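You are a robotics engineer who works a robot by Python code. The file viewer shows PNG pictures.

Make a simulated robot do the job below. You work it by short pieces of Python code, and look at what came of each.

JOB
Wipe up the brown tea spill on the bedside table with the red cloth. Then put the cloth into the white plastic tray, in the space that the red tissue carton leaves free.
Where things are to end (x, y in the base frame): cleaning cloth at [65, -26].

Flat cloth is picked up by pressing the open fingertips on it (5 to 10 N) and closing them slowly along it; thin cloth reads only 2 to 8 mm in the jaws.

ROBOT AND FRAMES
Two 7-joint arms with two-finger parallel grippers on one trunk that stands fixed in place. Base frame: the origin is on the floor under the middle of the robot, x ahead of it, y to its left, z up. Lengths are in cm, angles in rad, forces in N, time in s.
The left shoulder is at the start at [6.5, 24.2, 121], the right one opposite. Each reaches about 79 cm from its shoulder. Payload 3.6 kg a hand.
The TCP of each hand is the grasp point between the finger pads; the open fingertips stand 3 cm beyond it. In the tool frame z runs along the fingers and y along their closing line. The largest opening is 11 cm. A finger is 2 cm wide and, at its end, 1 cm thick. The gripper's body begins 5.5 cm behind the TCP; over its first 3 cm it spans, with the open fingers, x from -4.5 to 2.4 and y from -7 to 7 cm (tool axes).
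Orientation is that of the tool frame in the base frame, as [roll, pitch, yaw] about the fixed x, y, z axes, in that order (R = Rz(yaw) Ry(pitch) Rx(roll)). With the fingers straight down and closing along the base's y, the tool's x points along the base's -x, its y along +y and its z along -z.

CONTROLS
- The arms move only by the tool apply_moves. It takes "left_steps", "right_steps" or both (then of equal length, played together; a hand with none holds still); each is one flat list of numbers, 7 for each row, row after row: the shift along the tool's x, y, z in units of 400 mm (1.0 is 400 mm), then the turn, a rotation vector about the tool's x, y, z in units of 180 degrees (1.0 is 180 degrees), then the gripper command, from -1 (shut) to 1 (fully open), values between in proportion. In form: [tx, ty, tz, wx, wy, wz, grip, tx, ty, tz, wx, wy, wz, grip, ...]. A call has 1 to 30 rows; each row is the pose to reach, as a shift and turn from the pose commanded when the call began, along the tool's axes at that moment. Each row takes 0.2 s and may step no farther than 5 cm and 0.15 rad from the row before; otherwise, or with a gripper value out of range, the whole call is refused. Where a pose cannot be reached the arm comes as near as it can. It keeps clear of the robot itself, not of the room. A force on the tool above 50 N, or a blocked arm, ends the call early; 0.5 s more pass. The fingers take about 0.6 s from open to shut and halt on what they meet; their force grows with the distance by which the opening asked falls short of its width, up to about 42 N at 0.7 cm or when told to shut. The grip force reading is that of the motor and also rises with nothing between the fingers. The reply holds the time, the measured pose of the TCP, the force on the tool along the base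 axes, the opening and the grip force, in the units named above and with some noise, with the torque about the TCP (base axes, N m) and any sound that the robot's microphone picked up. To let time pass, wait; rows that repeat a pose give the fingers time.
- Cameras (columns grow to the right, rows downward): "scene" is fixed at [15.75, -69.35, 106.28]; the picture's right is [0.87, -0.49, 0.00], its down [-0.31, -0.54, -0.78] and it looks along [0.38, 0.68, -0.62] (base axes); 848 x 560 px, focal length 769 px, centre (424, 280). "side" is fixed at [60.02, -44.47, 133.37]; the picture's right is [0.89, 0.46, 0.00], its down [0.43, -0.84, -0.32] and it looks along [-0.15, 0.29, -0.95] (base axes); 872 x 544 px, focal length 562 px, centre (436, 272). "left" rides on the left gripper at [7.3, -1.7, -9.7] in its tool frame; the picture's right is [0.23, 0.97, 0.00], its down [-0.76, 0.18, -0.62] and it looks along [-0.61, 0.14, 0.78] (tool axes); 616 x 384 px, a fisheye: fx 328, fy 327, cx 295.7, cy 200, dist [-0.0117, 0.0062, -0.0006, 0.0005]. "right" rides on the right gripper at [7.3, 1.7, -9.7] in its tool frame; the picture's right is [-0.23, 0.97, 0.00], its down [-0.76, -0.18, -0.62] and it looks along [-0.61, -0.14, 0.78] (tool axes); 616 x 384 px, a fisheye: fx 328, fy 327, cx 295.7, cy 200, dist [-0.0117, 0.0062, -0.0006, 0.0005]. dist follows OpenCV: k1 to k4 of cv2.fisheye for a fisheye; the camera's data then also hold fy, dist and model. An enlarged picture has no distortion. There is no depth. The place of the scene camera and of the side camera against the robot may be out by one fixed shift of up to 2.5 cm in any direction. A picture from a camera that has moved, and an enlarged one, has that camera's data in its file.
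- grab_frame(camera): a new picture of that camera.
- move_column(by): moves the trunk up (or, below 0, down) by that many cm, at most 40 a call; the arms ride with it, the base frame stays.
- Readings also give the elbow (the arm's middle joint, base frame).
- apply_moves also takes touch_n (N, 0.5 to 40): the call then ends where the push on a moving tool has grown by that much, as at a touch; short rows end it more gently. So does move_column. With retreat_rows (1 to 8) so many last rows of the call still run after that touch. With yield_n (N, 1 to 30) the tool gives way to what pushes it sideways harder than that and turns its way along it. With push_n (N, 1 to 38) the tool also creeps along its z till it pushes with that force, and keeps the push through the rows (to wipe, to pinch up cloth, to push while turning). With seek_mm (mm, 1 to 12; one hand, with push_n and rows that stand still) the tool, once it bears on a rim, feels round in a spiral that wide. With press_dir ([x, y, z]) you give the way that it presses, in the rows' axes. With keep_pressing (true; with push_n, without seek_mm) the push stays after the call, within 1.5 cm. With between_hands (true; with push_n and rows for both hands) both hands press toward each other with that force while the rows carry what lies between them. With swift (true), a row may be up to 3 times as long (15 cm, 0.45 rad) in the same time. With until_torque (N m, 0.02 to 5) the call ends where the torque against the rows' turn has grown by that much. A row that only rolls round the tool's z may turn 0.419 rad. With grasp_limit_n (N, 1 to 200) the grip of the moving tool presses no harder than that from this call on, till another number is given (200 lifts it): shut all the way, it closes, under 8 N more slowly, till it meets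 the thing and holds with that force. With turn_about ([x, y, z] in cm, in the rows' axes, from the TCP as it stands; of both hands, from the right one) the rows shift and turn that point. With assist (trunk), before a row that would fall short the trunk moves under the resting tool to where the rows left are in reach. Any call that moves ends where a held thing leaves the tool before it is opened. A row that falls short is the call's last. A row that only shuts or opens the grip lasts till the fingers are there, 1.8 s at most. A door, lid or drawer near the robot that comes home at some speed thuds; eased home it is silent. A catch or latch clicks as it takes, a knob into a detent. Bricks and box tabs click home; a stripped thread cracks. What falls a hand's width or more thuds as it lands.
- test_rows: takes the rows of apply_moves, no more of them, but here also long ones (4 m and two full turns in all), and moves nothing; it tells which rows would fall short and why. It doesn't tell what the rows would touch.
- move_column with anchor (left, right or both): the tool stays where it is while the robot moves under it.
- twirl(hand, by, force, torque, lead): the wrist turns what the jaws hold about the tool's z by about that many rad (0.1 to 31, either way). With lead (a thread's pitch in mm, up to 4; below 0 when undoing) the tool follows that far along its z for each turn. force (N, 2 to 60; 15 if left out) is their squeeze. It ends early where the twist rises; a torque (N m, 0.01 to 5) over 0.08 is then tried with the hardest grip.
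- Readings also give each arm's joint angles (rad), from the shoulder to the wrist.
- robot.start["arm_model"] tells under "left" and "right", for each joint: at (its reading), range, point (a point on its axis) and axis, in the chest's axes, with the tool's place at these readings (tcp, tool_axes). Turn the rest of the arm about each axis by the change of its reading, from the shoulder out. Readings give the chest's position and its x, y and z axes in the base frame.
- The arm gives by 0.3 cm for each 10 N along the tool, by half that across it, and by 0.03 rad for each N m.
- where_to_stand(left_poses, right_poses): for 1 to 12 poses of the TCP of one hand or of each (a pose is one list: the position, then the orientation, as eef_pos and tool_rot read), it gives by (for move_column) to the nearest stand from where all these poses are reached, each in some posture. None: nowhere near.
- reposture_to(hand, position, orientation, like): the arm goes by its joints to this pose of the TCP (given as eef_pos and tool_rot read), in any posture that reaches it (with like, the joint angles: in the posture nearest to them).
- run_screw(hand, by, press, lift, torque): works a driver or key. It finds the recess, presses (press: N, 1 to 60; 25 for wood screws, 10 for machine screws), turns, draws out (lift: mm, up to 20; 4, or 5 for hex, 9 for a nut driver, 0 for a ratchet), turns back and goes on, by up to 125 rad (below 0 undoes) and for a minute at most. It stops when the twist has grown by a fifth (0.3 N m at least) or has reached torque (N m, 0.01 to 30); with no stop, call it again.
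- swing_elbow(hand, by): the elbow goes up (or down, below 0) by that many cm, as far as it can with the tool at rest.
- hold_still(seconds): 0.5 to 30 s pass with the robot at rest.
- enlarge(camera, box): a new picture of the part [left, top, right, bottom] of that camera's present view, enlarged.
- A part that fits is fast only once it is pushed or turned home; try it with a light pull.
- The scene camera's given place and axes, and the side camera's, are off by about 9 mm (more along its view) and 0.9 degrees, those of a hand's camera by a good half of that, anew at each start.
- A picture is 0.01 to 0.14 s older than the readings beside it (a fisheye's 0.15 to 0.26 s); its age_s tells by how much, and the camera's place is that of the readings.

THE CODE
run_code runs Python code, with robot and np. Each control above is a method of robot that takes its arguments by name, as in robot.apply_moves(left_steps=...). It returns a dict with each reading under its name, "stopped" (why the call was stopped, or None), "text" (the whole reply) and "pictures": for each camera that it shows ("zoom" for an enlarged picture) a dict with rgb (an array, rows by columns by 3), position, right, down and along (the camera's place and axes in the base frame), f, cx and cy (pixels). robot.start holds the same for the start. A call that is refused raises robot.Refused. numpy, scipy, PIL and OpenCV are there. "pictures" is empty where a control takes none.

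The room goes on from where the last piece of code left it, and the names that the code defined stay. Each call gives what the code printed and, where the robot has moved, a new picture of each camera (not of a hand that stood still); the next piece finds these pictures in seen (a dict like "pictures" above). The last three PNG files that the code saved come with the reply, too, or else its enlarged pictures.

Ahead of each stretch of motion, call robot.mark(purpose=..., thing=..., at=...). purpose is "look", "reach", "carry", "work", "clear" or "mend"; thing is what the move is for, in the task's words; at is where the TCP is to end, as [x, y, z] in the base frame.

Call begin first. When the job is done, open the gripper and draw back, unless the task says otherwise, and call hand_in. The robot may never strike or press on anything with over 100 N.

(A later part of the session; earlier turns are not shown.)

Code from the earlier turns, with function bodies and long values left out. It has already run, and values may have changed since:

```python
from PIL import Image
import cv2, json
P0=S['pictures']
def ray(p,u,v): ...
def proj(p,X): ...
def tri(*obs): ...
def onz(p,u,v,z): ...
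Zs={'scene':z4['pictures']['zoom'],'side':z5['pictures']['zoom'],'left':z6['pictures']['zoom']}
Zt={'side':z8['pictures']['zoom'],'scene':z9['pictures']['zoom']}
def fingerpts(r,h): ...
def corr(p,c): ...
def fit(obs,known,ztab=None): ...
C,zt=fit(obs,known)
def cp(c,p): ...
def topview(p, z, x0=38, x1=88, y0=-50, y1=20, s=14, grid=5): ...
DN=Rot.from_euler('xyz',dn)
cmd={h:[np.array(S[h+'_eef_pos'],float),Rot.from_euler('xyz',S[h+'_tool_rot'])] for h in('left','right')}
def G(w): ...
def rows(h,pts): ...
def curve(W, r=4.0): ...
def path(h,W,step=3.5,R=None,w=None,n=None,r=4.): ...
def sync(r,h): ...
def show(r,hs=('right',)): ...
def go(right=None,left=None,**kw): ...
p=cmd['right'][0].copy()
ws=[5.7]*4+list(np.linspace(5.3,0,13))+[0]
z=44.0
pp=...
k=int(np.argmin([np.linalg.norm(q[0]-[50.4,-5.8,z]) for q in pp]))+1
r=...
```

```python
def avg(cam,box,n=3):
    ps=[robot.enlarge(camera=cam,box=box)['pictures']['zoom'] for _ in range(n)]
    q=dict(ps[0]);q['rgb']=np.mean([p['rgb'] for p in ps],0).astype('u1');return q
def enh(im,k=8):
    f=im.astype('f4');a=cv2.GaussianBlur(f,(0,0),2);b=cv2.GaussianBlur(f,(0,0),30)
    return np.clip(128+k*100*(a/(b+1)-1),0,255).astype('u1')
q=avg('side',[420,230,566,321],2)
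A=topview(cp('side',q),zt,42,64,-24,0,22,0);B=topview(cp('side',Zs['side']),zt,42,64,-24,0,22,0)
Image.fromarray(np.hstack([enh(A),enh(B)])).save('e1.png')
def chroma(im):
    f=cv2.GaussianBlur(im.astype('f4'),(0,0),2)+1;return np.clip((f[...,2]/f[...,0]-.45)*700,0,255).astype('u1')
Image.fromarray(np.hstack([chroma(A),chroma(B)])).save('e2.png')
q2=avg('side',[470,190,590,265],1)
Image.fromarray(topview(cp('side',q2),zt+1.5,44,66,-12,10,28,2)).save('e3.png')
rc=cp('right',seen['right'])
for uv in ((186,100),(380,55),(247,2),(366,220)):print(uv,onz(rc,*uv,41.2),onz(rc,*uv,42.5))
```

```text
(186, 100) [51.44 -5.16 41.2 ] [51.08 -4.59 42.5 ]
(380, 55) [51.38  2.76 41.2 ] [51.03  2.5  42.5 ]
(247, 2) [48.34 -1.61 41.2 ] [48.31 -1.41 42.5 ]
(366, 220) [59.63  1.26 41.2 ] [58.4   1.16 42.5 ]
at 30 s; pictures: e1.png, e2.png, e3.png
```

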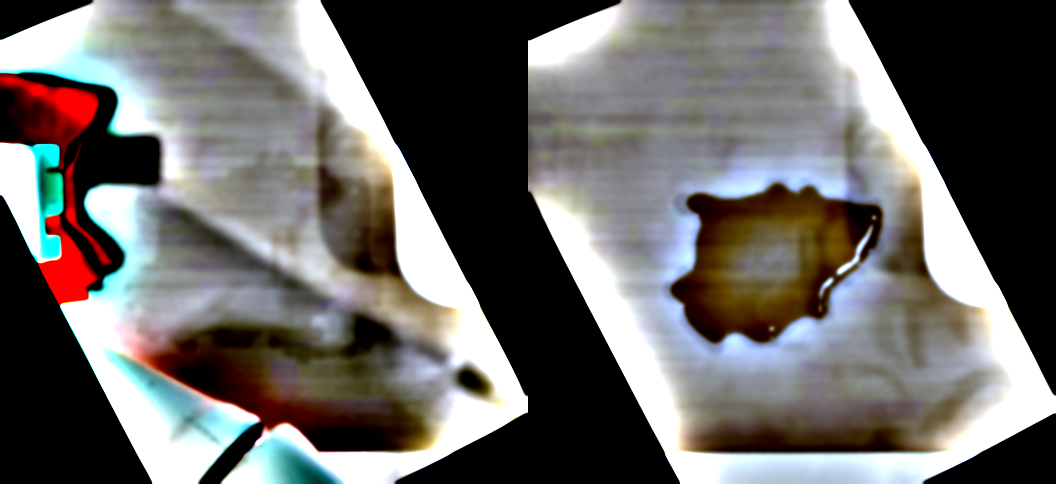

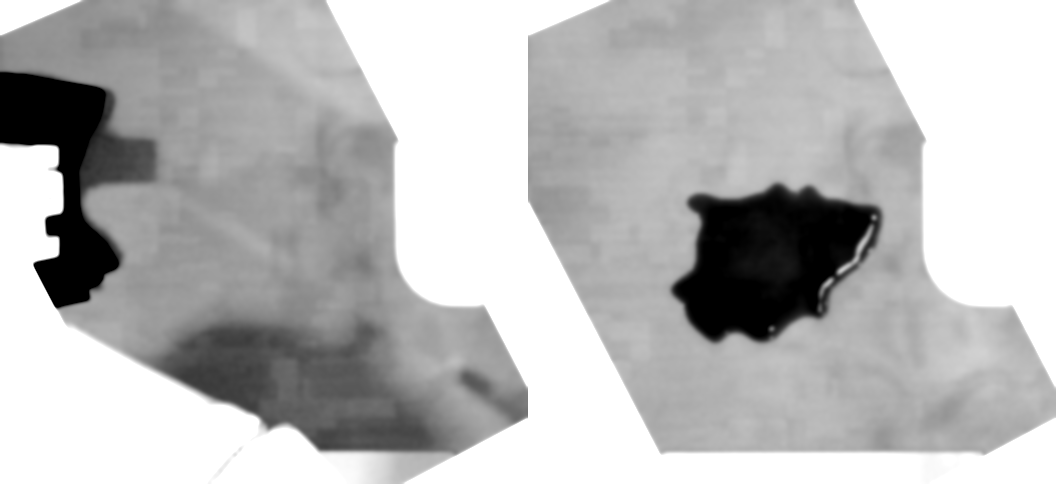

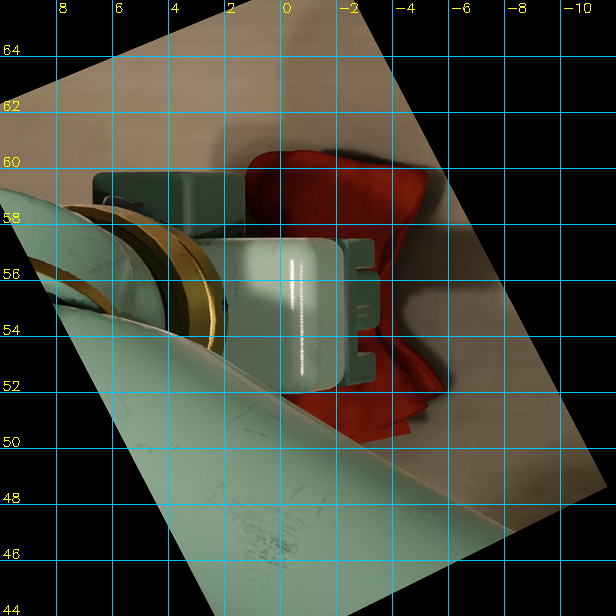

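```python
cmd['right'][0]=np.array([55.15,-1.45,44.0])
robot.mark(purpose='carry',thing='red cloth',at=[65.3,-25.7,44.6])
r=go(path('right',[[55.3,-1.8,49],[58.5,-9.5,54]],step=2.2,r=3));show(r)
robot.enlarge(camera='side',box=[450,200,620,320]);
robot.enlarge(camera='right',box=[140,0,430,270]);
robot.enlarge(camera='scene',box=[400,180,620,340]);
```

```text
t 32.2 stopped None
right ('eef_pos', [58.65, -9.63, 54.0]) ('tool_rot', [3.141, -0.002, -3.14]) ('contact_force', [0.2, 0.6, 0.4]) ('torque', [-0.04, 0.01, -0.02]) ('width', 1.76) ('finger_force', 39.0) ('elbow', [41.22, -32.43, 69.81])
at 32 s; pictures: scene, right, side, 106_zoom.png, 107_zoom.png, 108_zoom.png
```

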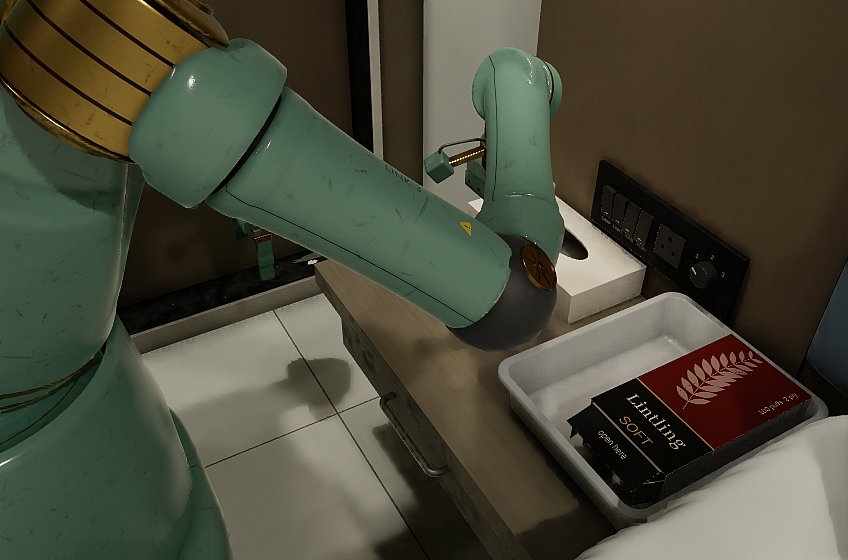

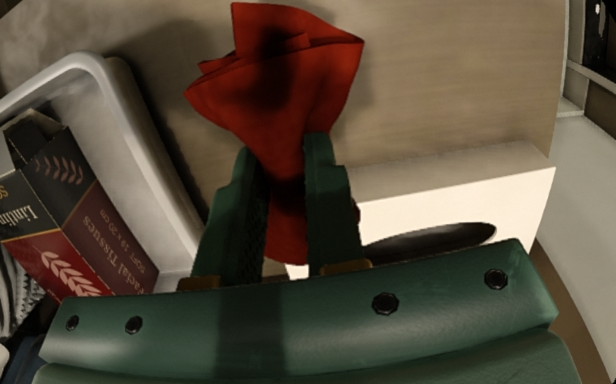

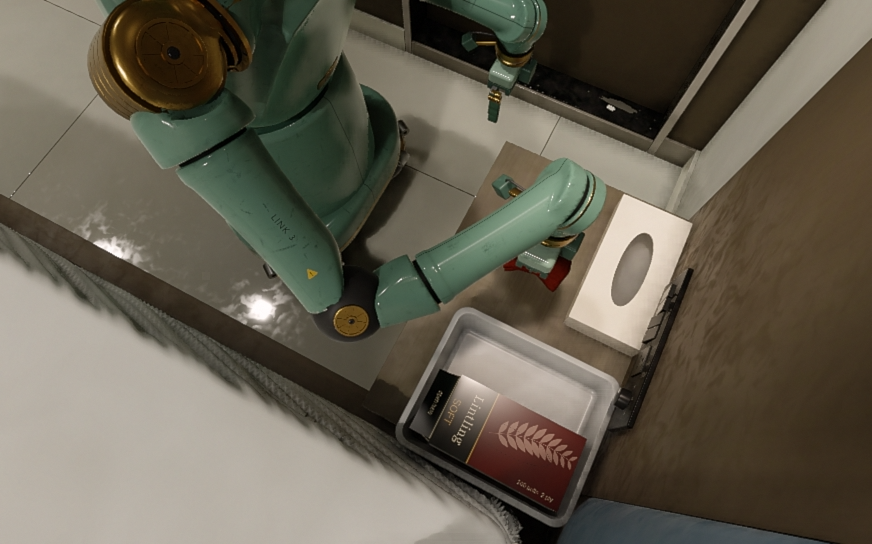

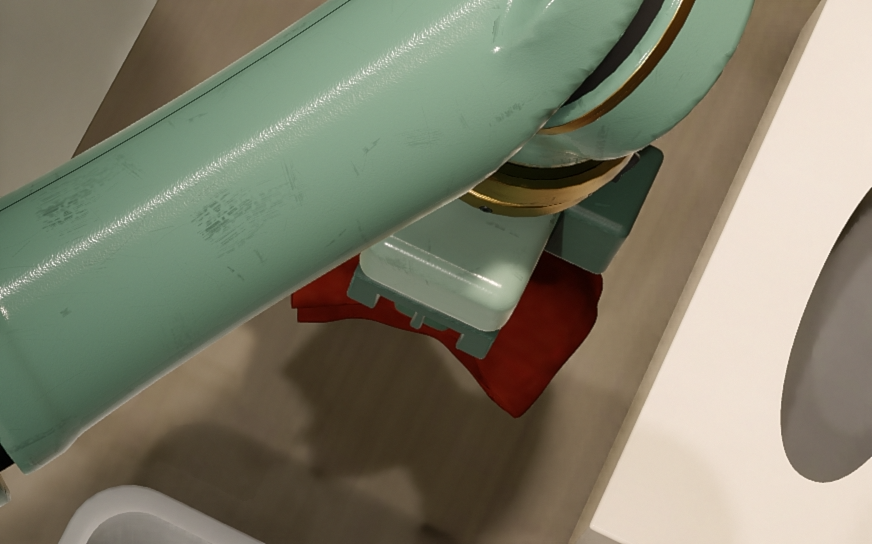

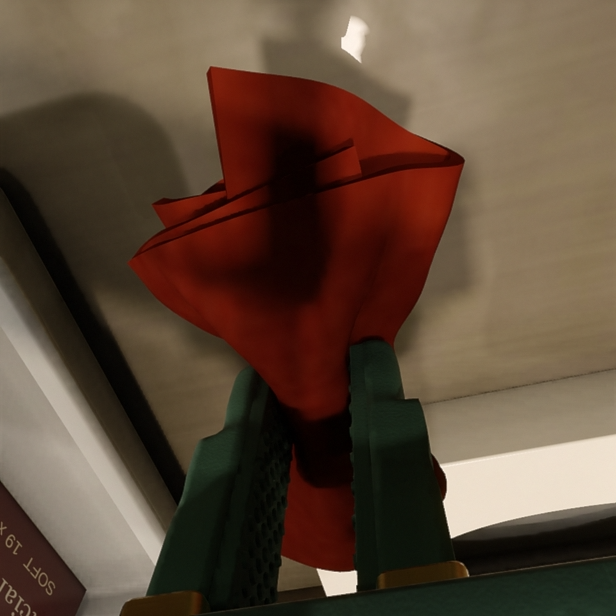

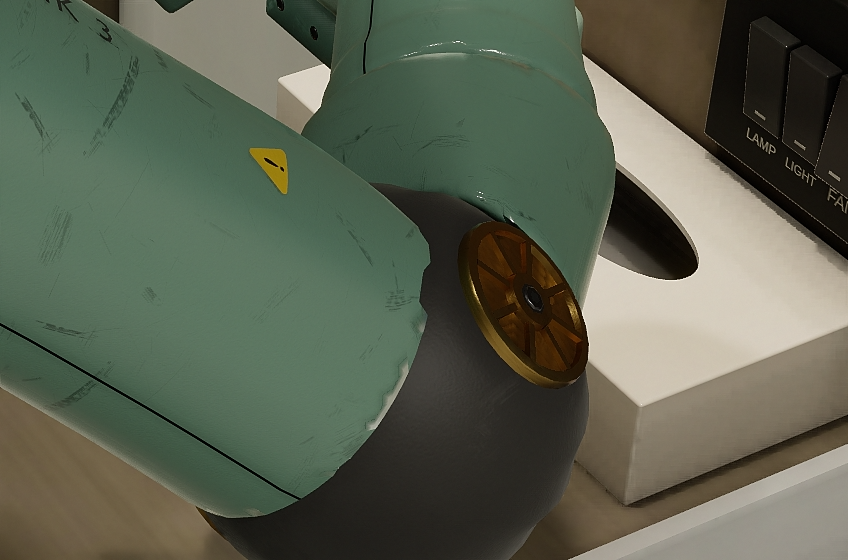

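```python
q=robot.enlarge(camera='right',box=[140,0,430,270])['pictures']['zoom']
g=onz(cp('right',q),355,38,zt);print(g,proj(cp('right',seen['right']),g),seen['right']['position'])
for cam in('scene','side'):print(cam,proj(cp(cam,P0[cam]),g))
q1=robot.enlarge(camera='right',box=[270,0,350,50])['pictures']['zoom']
q3=robot.enlarge(camera='right',box=[150,0,450,60])['pictures']['zoom']
```

```text
[52.03 -7.36 39.82] [305.87785807 -11.05437082] [51.38 -8.1  63.89]
scene [443.57864987 335.72896741]
side [497.14641863 255.8041975 ]
at 32 s; pictures: 110_zoom.png, 111_zoom.png, 112_zoom.png
```

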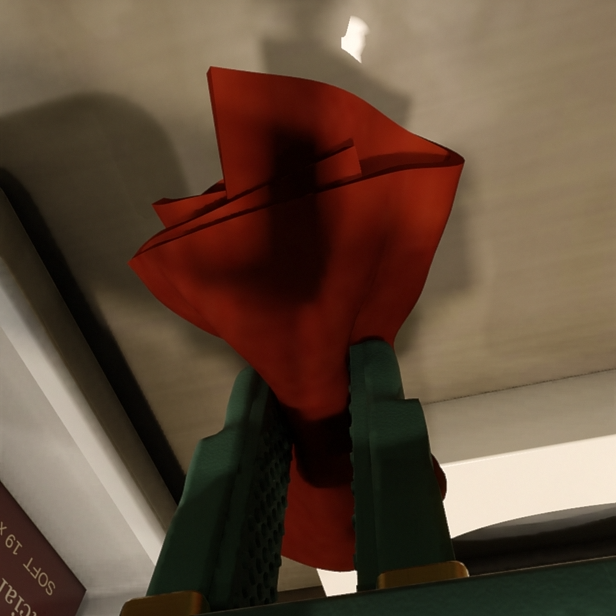

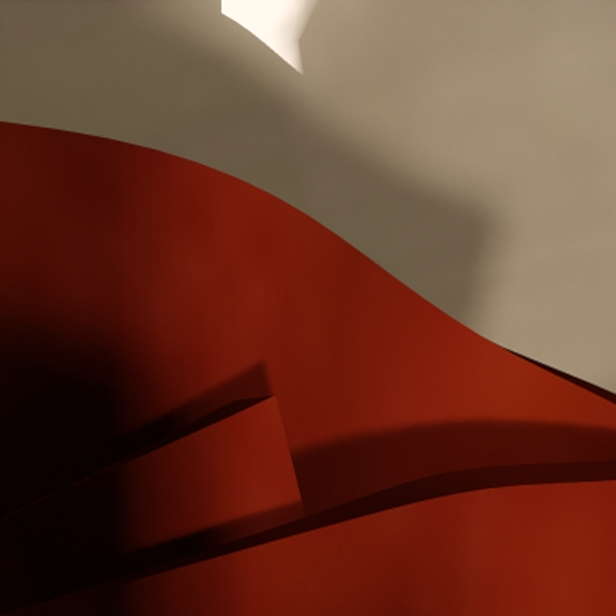

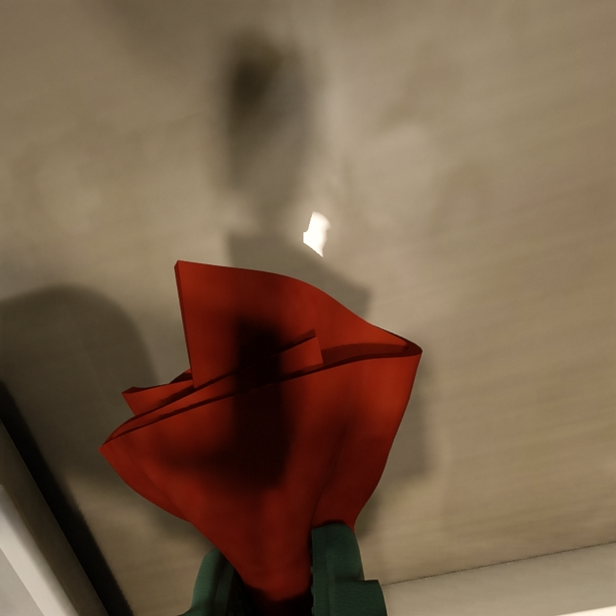

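```python
rc=cp('right',seen['right'])
print('carton corners by hand cam',onz(rc,66,126,47.5),onz(rc,21,176,47.5),'rim',onz(rc,150,165,46))
print([proj(rc,X).round() for X in([56.18,-30.21,47.44],[76.64,-30.18,47.59],[56.18,-30.21,40.3],[76.64,-30.18,40.3])])
pp=path('right',[[65.3,-25.6,54.5],[65.3,-25.6,51.5]],step=3,r=4)
print(robot.test_rows(right_steps=rows('right',pp+[([65.3,-25.6,44],DN,0)]))['text'])
robot.mark(purpose='carry',thing='red cloth',at=[65.3,-25.6,44.6])
r=go(pp);show(r)
robot.enlarge(camera='side',box=[400,290,660,480]);
robot.enlarge(camera='scene',box=[500,230,800,470]);
```

```text
carton corners by hand cam [ 54.68 -23.52  47.5 ] [ 56.67 -30.93  47.5 ] rim [ 59.76 -19.87  46.  ]
[array([ 23., 168.]), array([146., 324.]), array([ 69., 125.]), array([162., 273.])]
every row is in reach
t 34.4 stopped None
right ('eef_pos', [65.28, -25.8, 51.26]) ('tool_rot', [3.141, -0.002, -3.14]) ('contact_force', [0.7, -0.4, 1.1]) ('torque', [-0.02, 0.03, -0.06]) ('width', 1.76) ('finger_force', 39.4) ('elbow', [39.24, -38.4, 70.89])
at 34 s; pictures: scene, right, side, 115_zoom.png, 116_zoom.png
```

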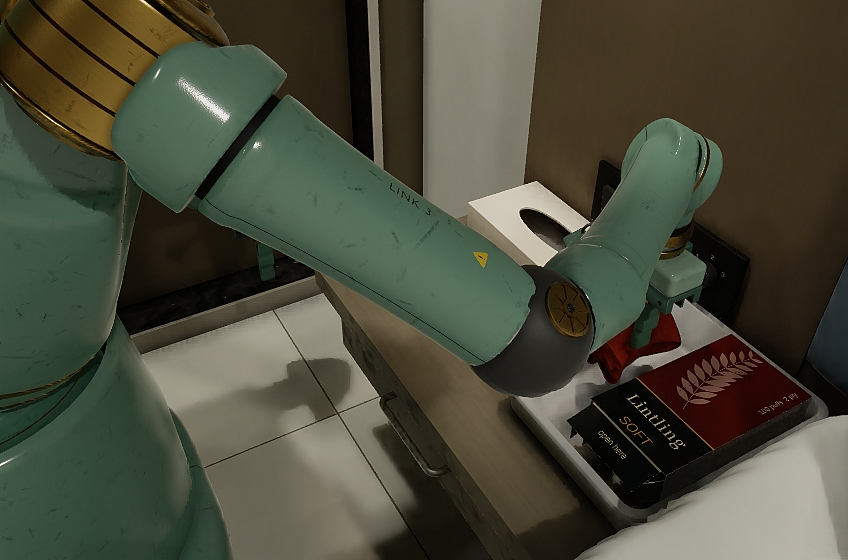

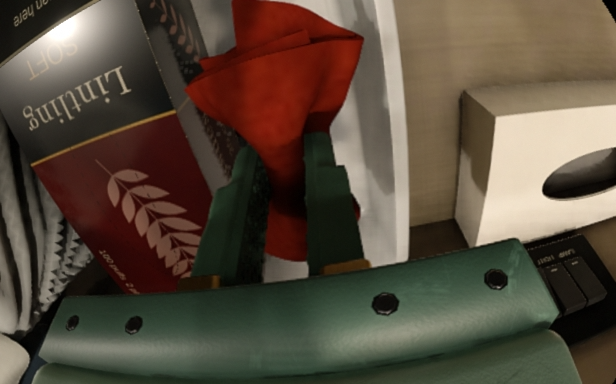

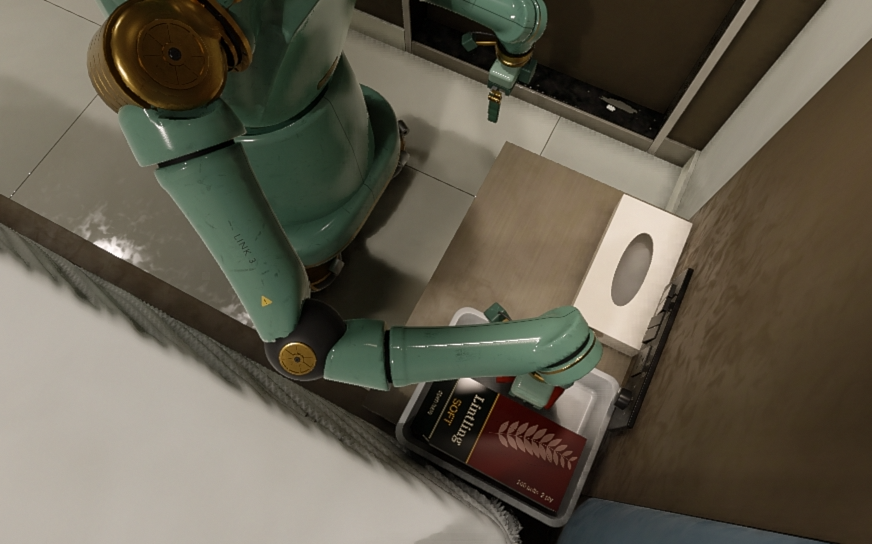

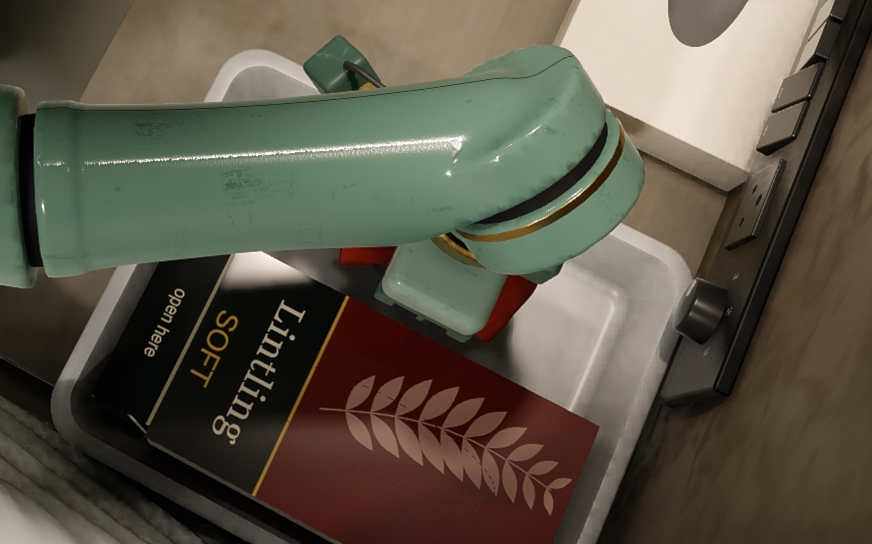

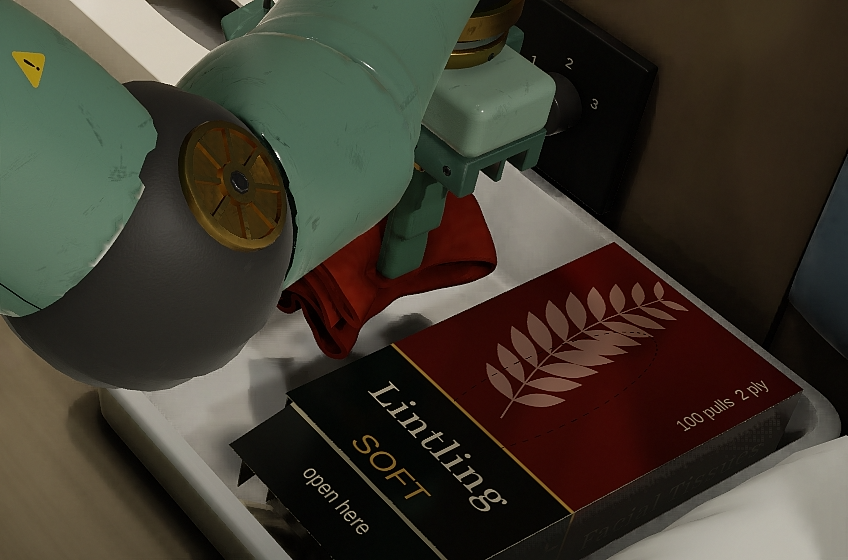

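```python
q=avg('side',[420,215,580,315],2)
Image.fromarray(q['rgb']).save('e0.png')
A=topview(cp('side',q),zt,42,64,-22,2,22,0);B=topview(cp('side',Zs['side']),zt,42,64,-22,2,22,0)
Image.fromarray(np.hstack([enh(A),enh(B)])).save('e1.png')
Image.fromarray(np.hstack([chroma(A),chroma(B)])).save('e2.png')
rc=cp('right',seen['right'])
print('carton edge',onz(rc,177,111,47.5),onz(rc,207,185,47.5),'cloth tips',onz(rc,186,91,48.5),onz(rc,363,39,48.5),'rim',onz(rc,390,130,46),onz(rc,406,130,46))
```

```text
carton edge [ 62.11 -30.47  47.5 ] [ 66.32 -30.6   47.5 ] cloth tips [ 61.09 -29.27  48.5 ] [ 60.69 -22.12  48.5 ] rim [ 66.08 -20.99  46.  ] [ 66.23 -20.14  46.  ]
at 34 s; pictures: e0.png, e1.png, e2.png
```

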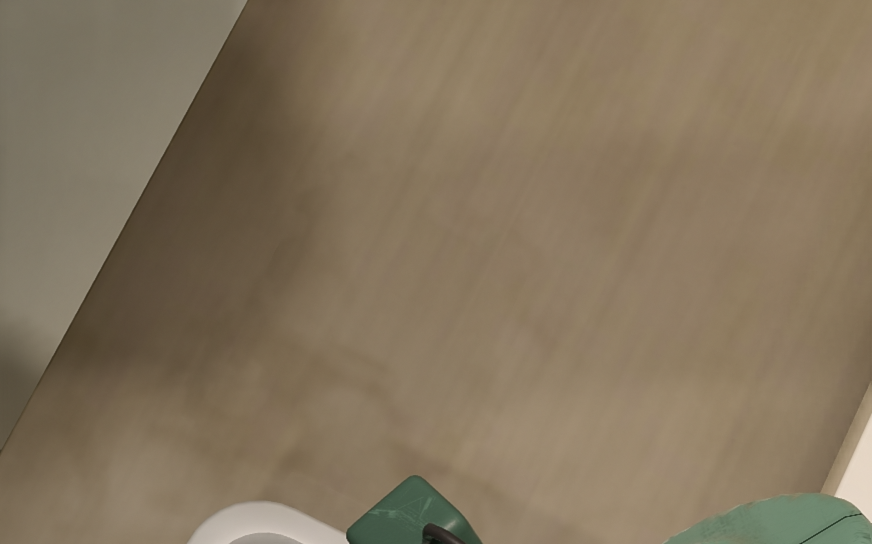

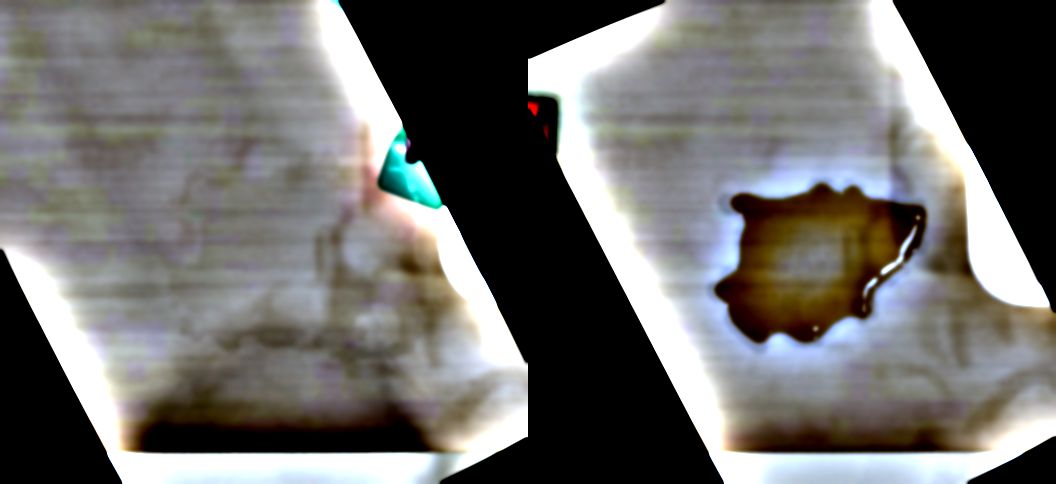

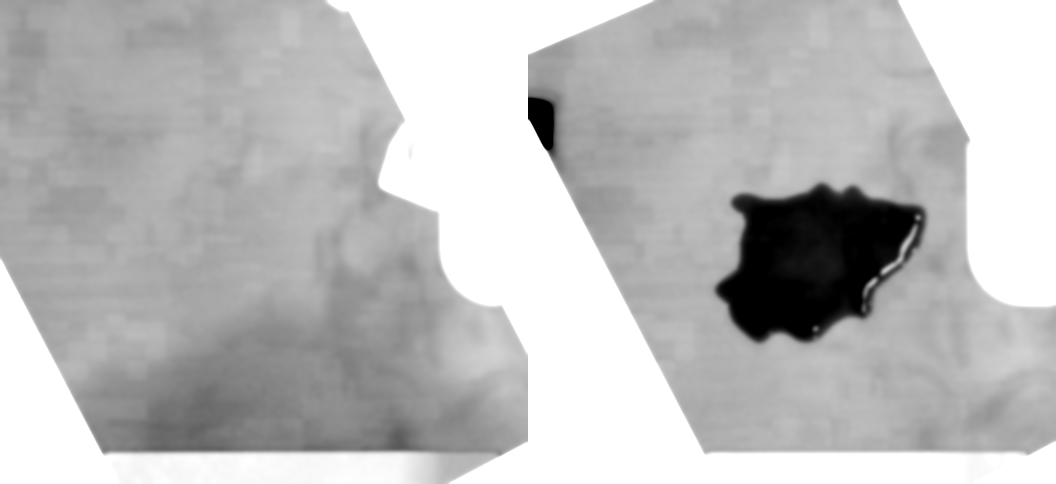

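```python
robot.mark(purpose='carry',thing='red cloth',at=[65.3,-25.5,44.5])
r=go(path('right',[[65.3,-25.5,43.9]],step=.55),touch_n=3);show(r)
robot.enlarge(camera='scene',box=[520,280,760,450]);
```

```text
t 38.0 stopped stopped in row 15 (right hand): the force on the tool changed by as much as was asked; the commanded pose now lies on the row's line, as far along as the tool got
right ('eef_pos', [65.33, -25.62, 45.0]) ('tool_rot', [3.141, -0.003, -3.14]) ('contact_force', [-0.2, 0.3, 0.8]) ('torque', [-0.05, 0.04, -0.02]) ('width', 1.76) ('finger_force', 39.2) ('elbow', [38.99, -36.48, 69.43])
at 38 s; pictures: scene, right, side, 121_zoom.png
```

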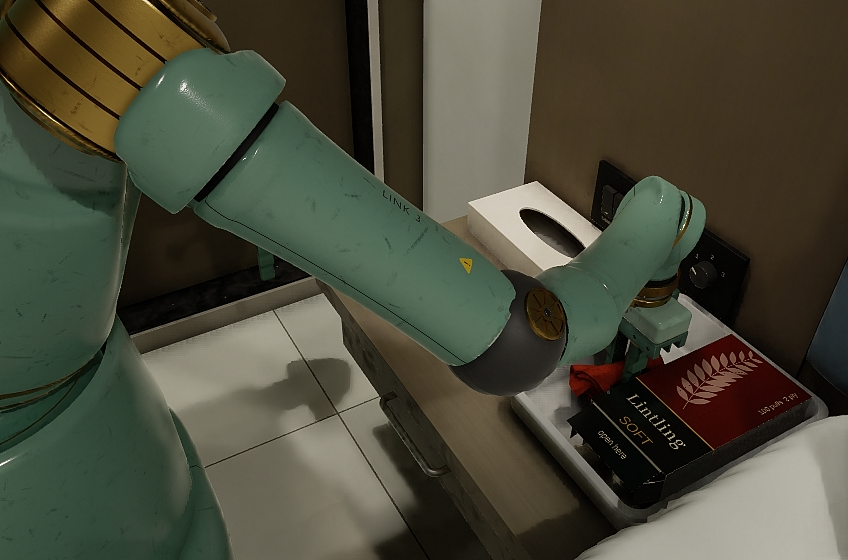

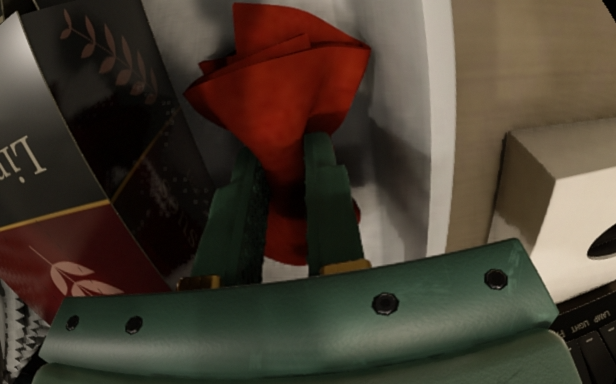

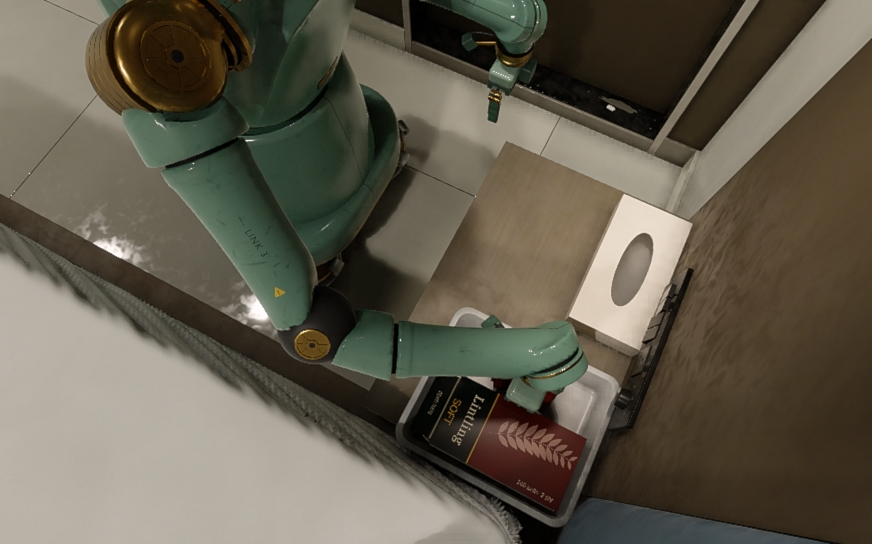

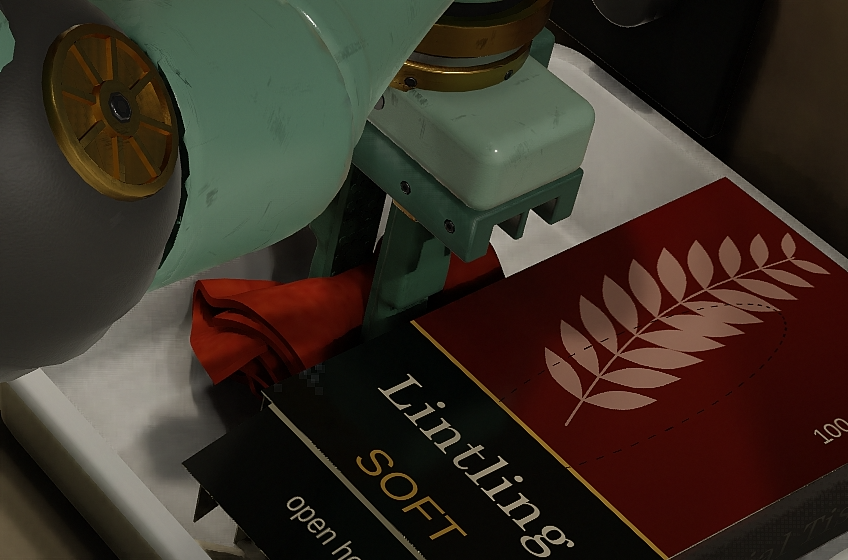

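```python
cmd['right'][0]=np.array([65.3,-25.5,45.0])
robot.mark(purpose='clear',thing='red cloth',at=[56,-25.5,60])
pp=[([65.3,-25.5,z],DN,w) for z,w in((45,2.4),(45,3.6),(45.1,4.5),(45.5,4.7),(46.3,5),(47.5,5.3),(49,5.5),(51,5.6),(53.3,5.8))]
pp+=[([64.6,-25.5,55.7],DN,7.2),([62.9,-25.5,57.6],DN,8.6),([60.5,-25.5,58.9],DN,10),([58.2,-25.5,59.6],DN,11),([56.7,-25.5,59.9],DN,11),([56,-25.5,60],DN,11)]
r=go(pp);show(r,('left','right'))
robot.enlarge(camera='side',box=[380,290,660,530]);
robot.enlarge(camera='scene',box=[480,280,848,540]);
qh=robot.enlarge(camera='right',box=[140,10,440,250])['pictures']['zoom']
```

```text
t 41.6 stopped None
left ('eef_pos', [38.01, 27.12, 38.0]) ('tool_rot', [3.141, -0.006, -3.141]) ('contact_force', [0.7, 0.3, 1.3]) ('torque', [0.01, 0.02, -0.01]) ('width', 10.99) ('finger_force', 0.0) ('elbow', [9.57, 26.52, 60.76])
right ('eef_pos', [56.09, -25.61, 60.19]) ('tool_rot', [3.139, 0.0, -3.141]) ('contact_force', [1.1, 0.3, 0.0]) ('torque', [0.01, -0.02, -0.01]) ('width', 10.97) ('finger_force', 0.1) ('elbow', [35.75, -45.97, 75.22])
at 42 s; pictures: scene, right, side, 124_zoom.png, 125_zoom.png, 126_zoom.png
```

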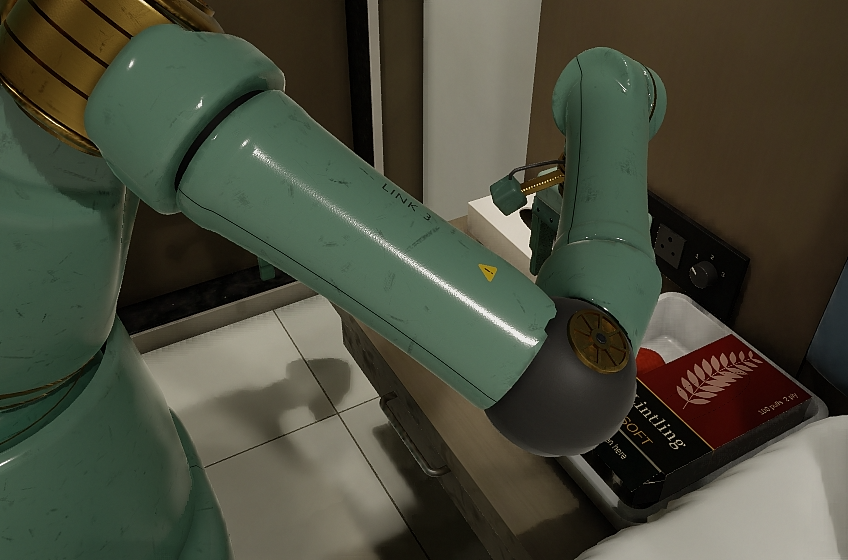

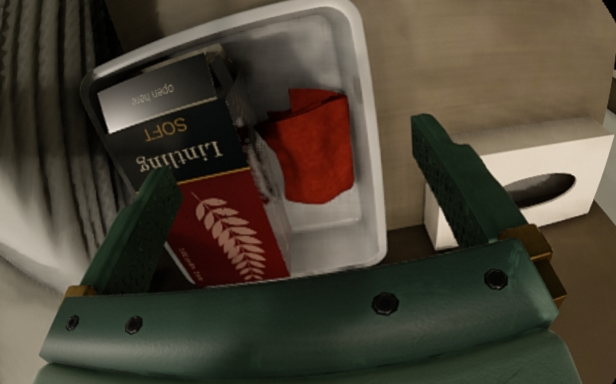

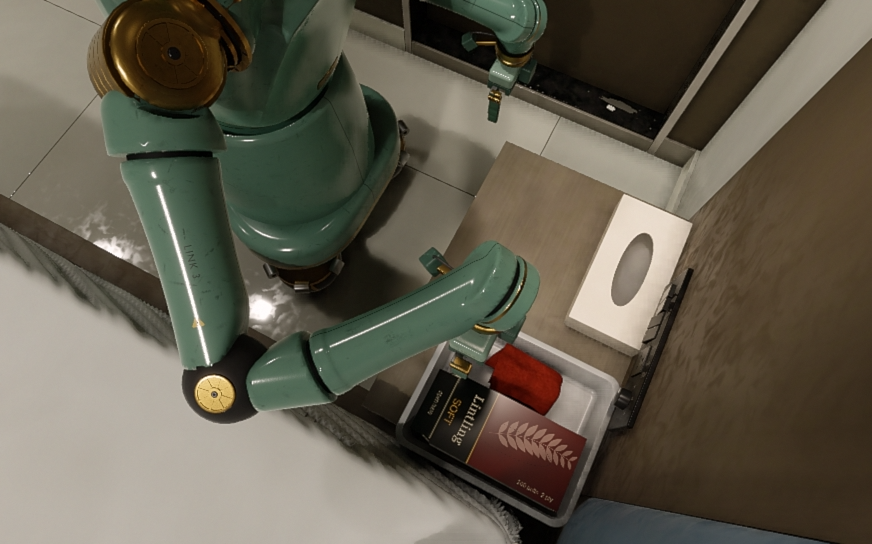

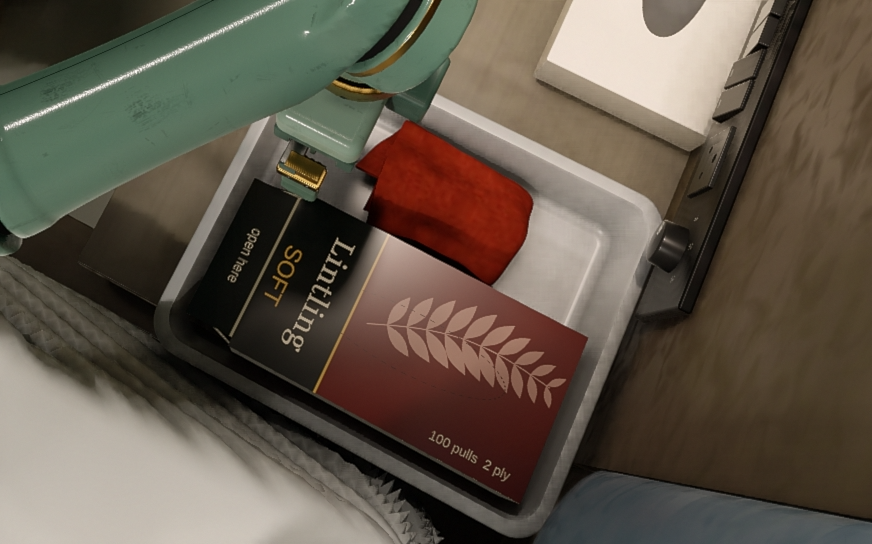

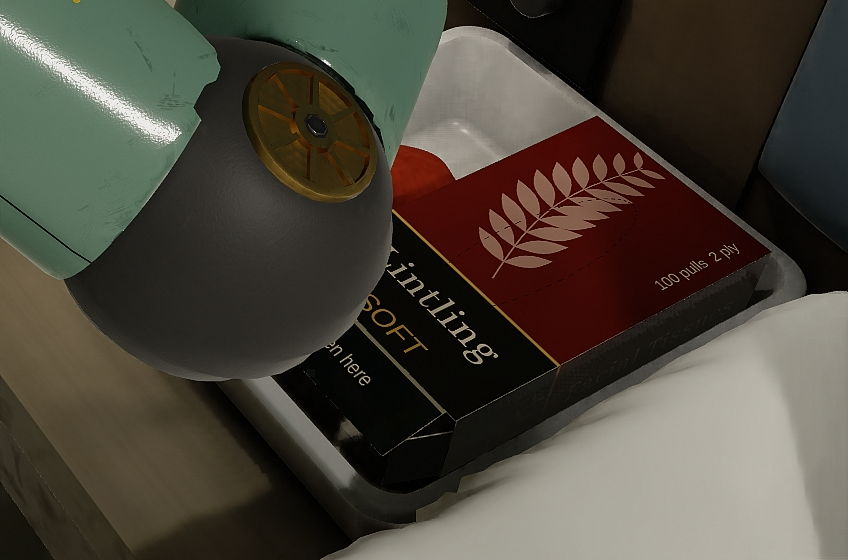

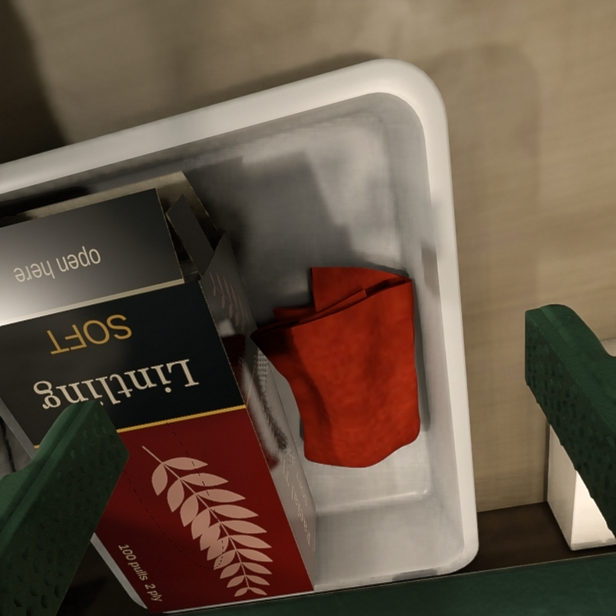

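```python
print(onz(cp('right',qh),350,370,42.3),onz(cp('side',seen['side']),525,379,42.3))
sd1=cp('side',robot.enlarge(camera='side',box=[330,290,700,530])['pictures']['zoom'])
Image.fromarray((sd1['rgb']//2+Zt['side']['rgb']//2)).save('cmp.png')
```

```text
[ 63.9  -25.62  42.3 ] [ 65.33 -25.42  42.3 ]
at 42 s; pictures: cmp.png
```

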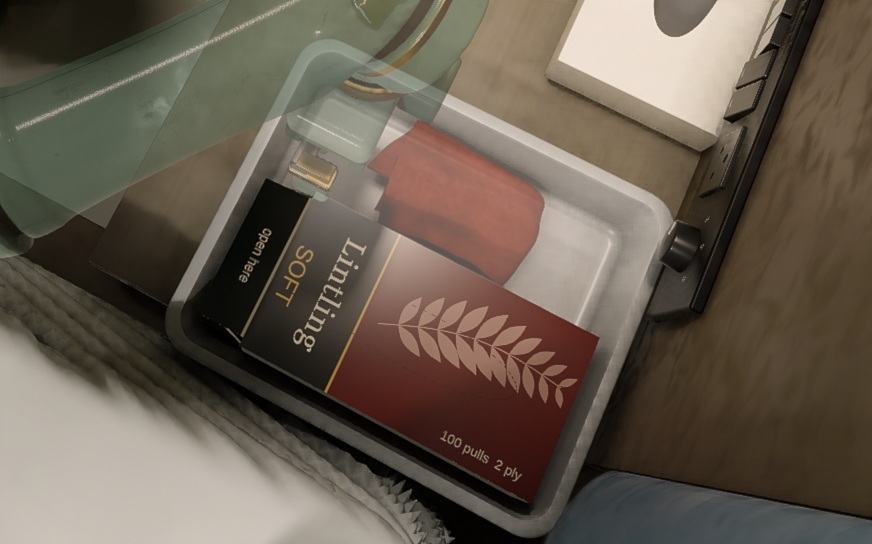

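Request:
hand_in()

```text
Handed in.
```

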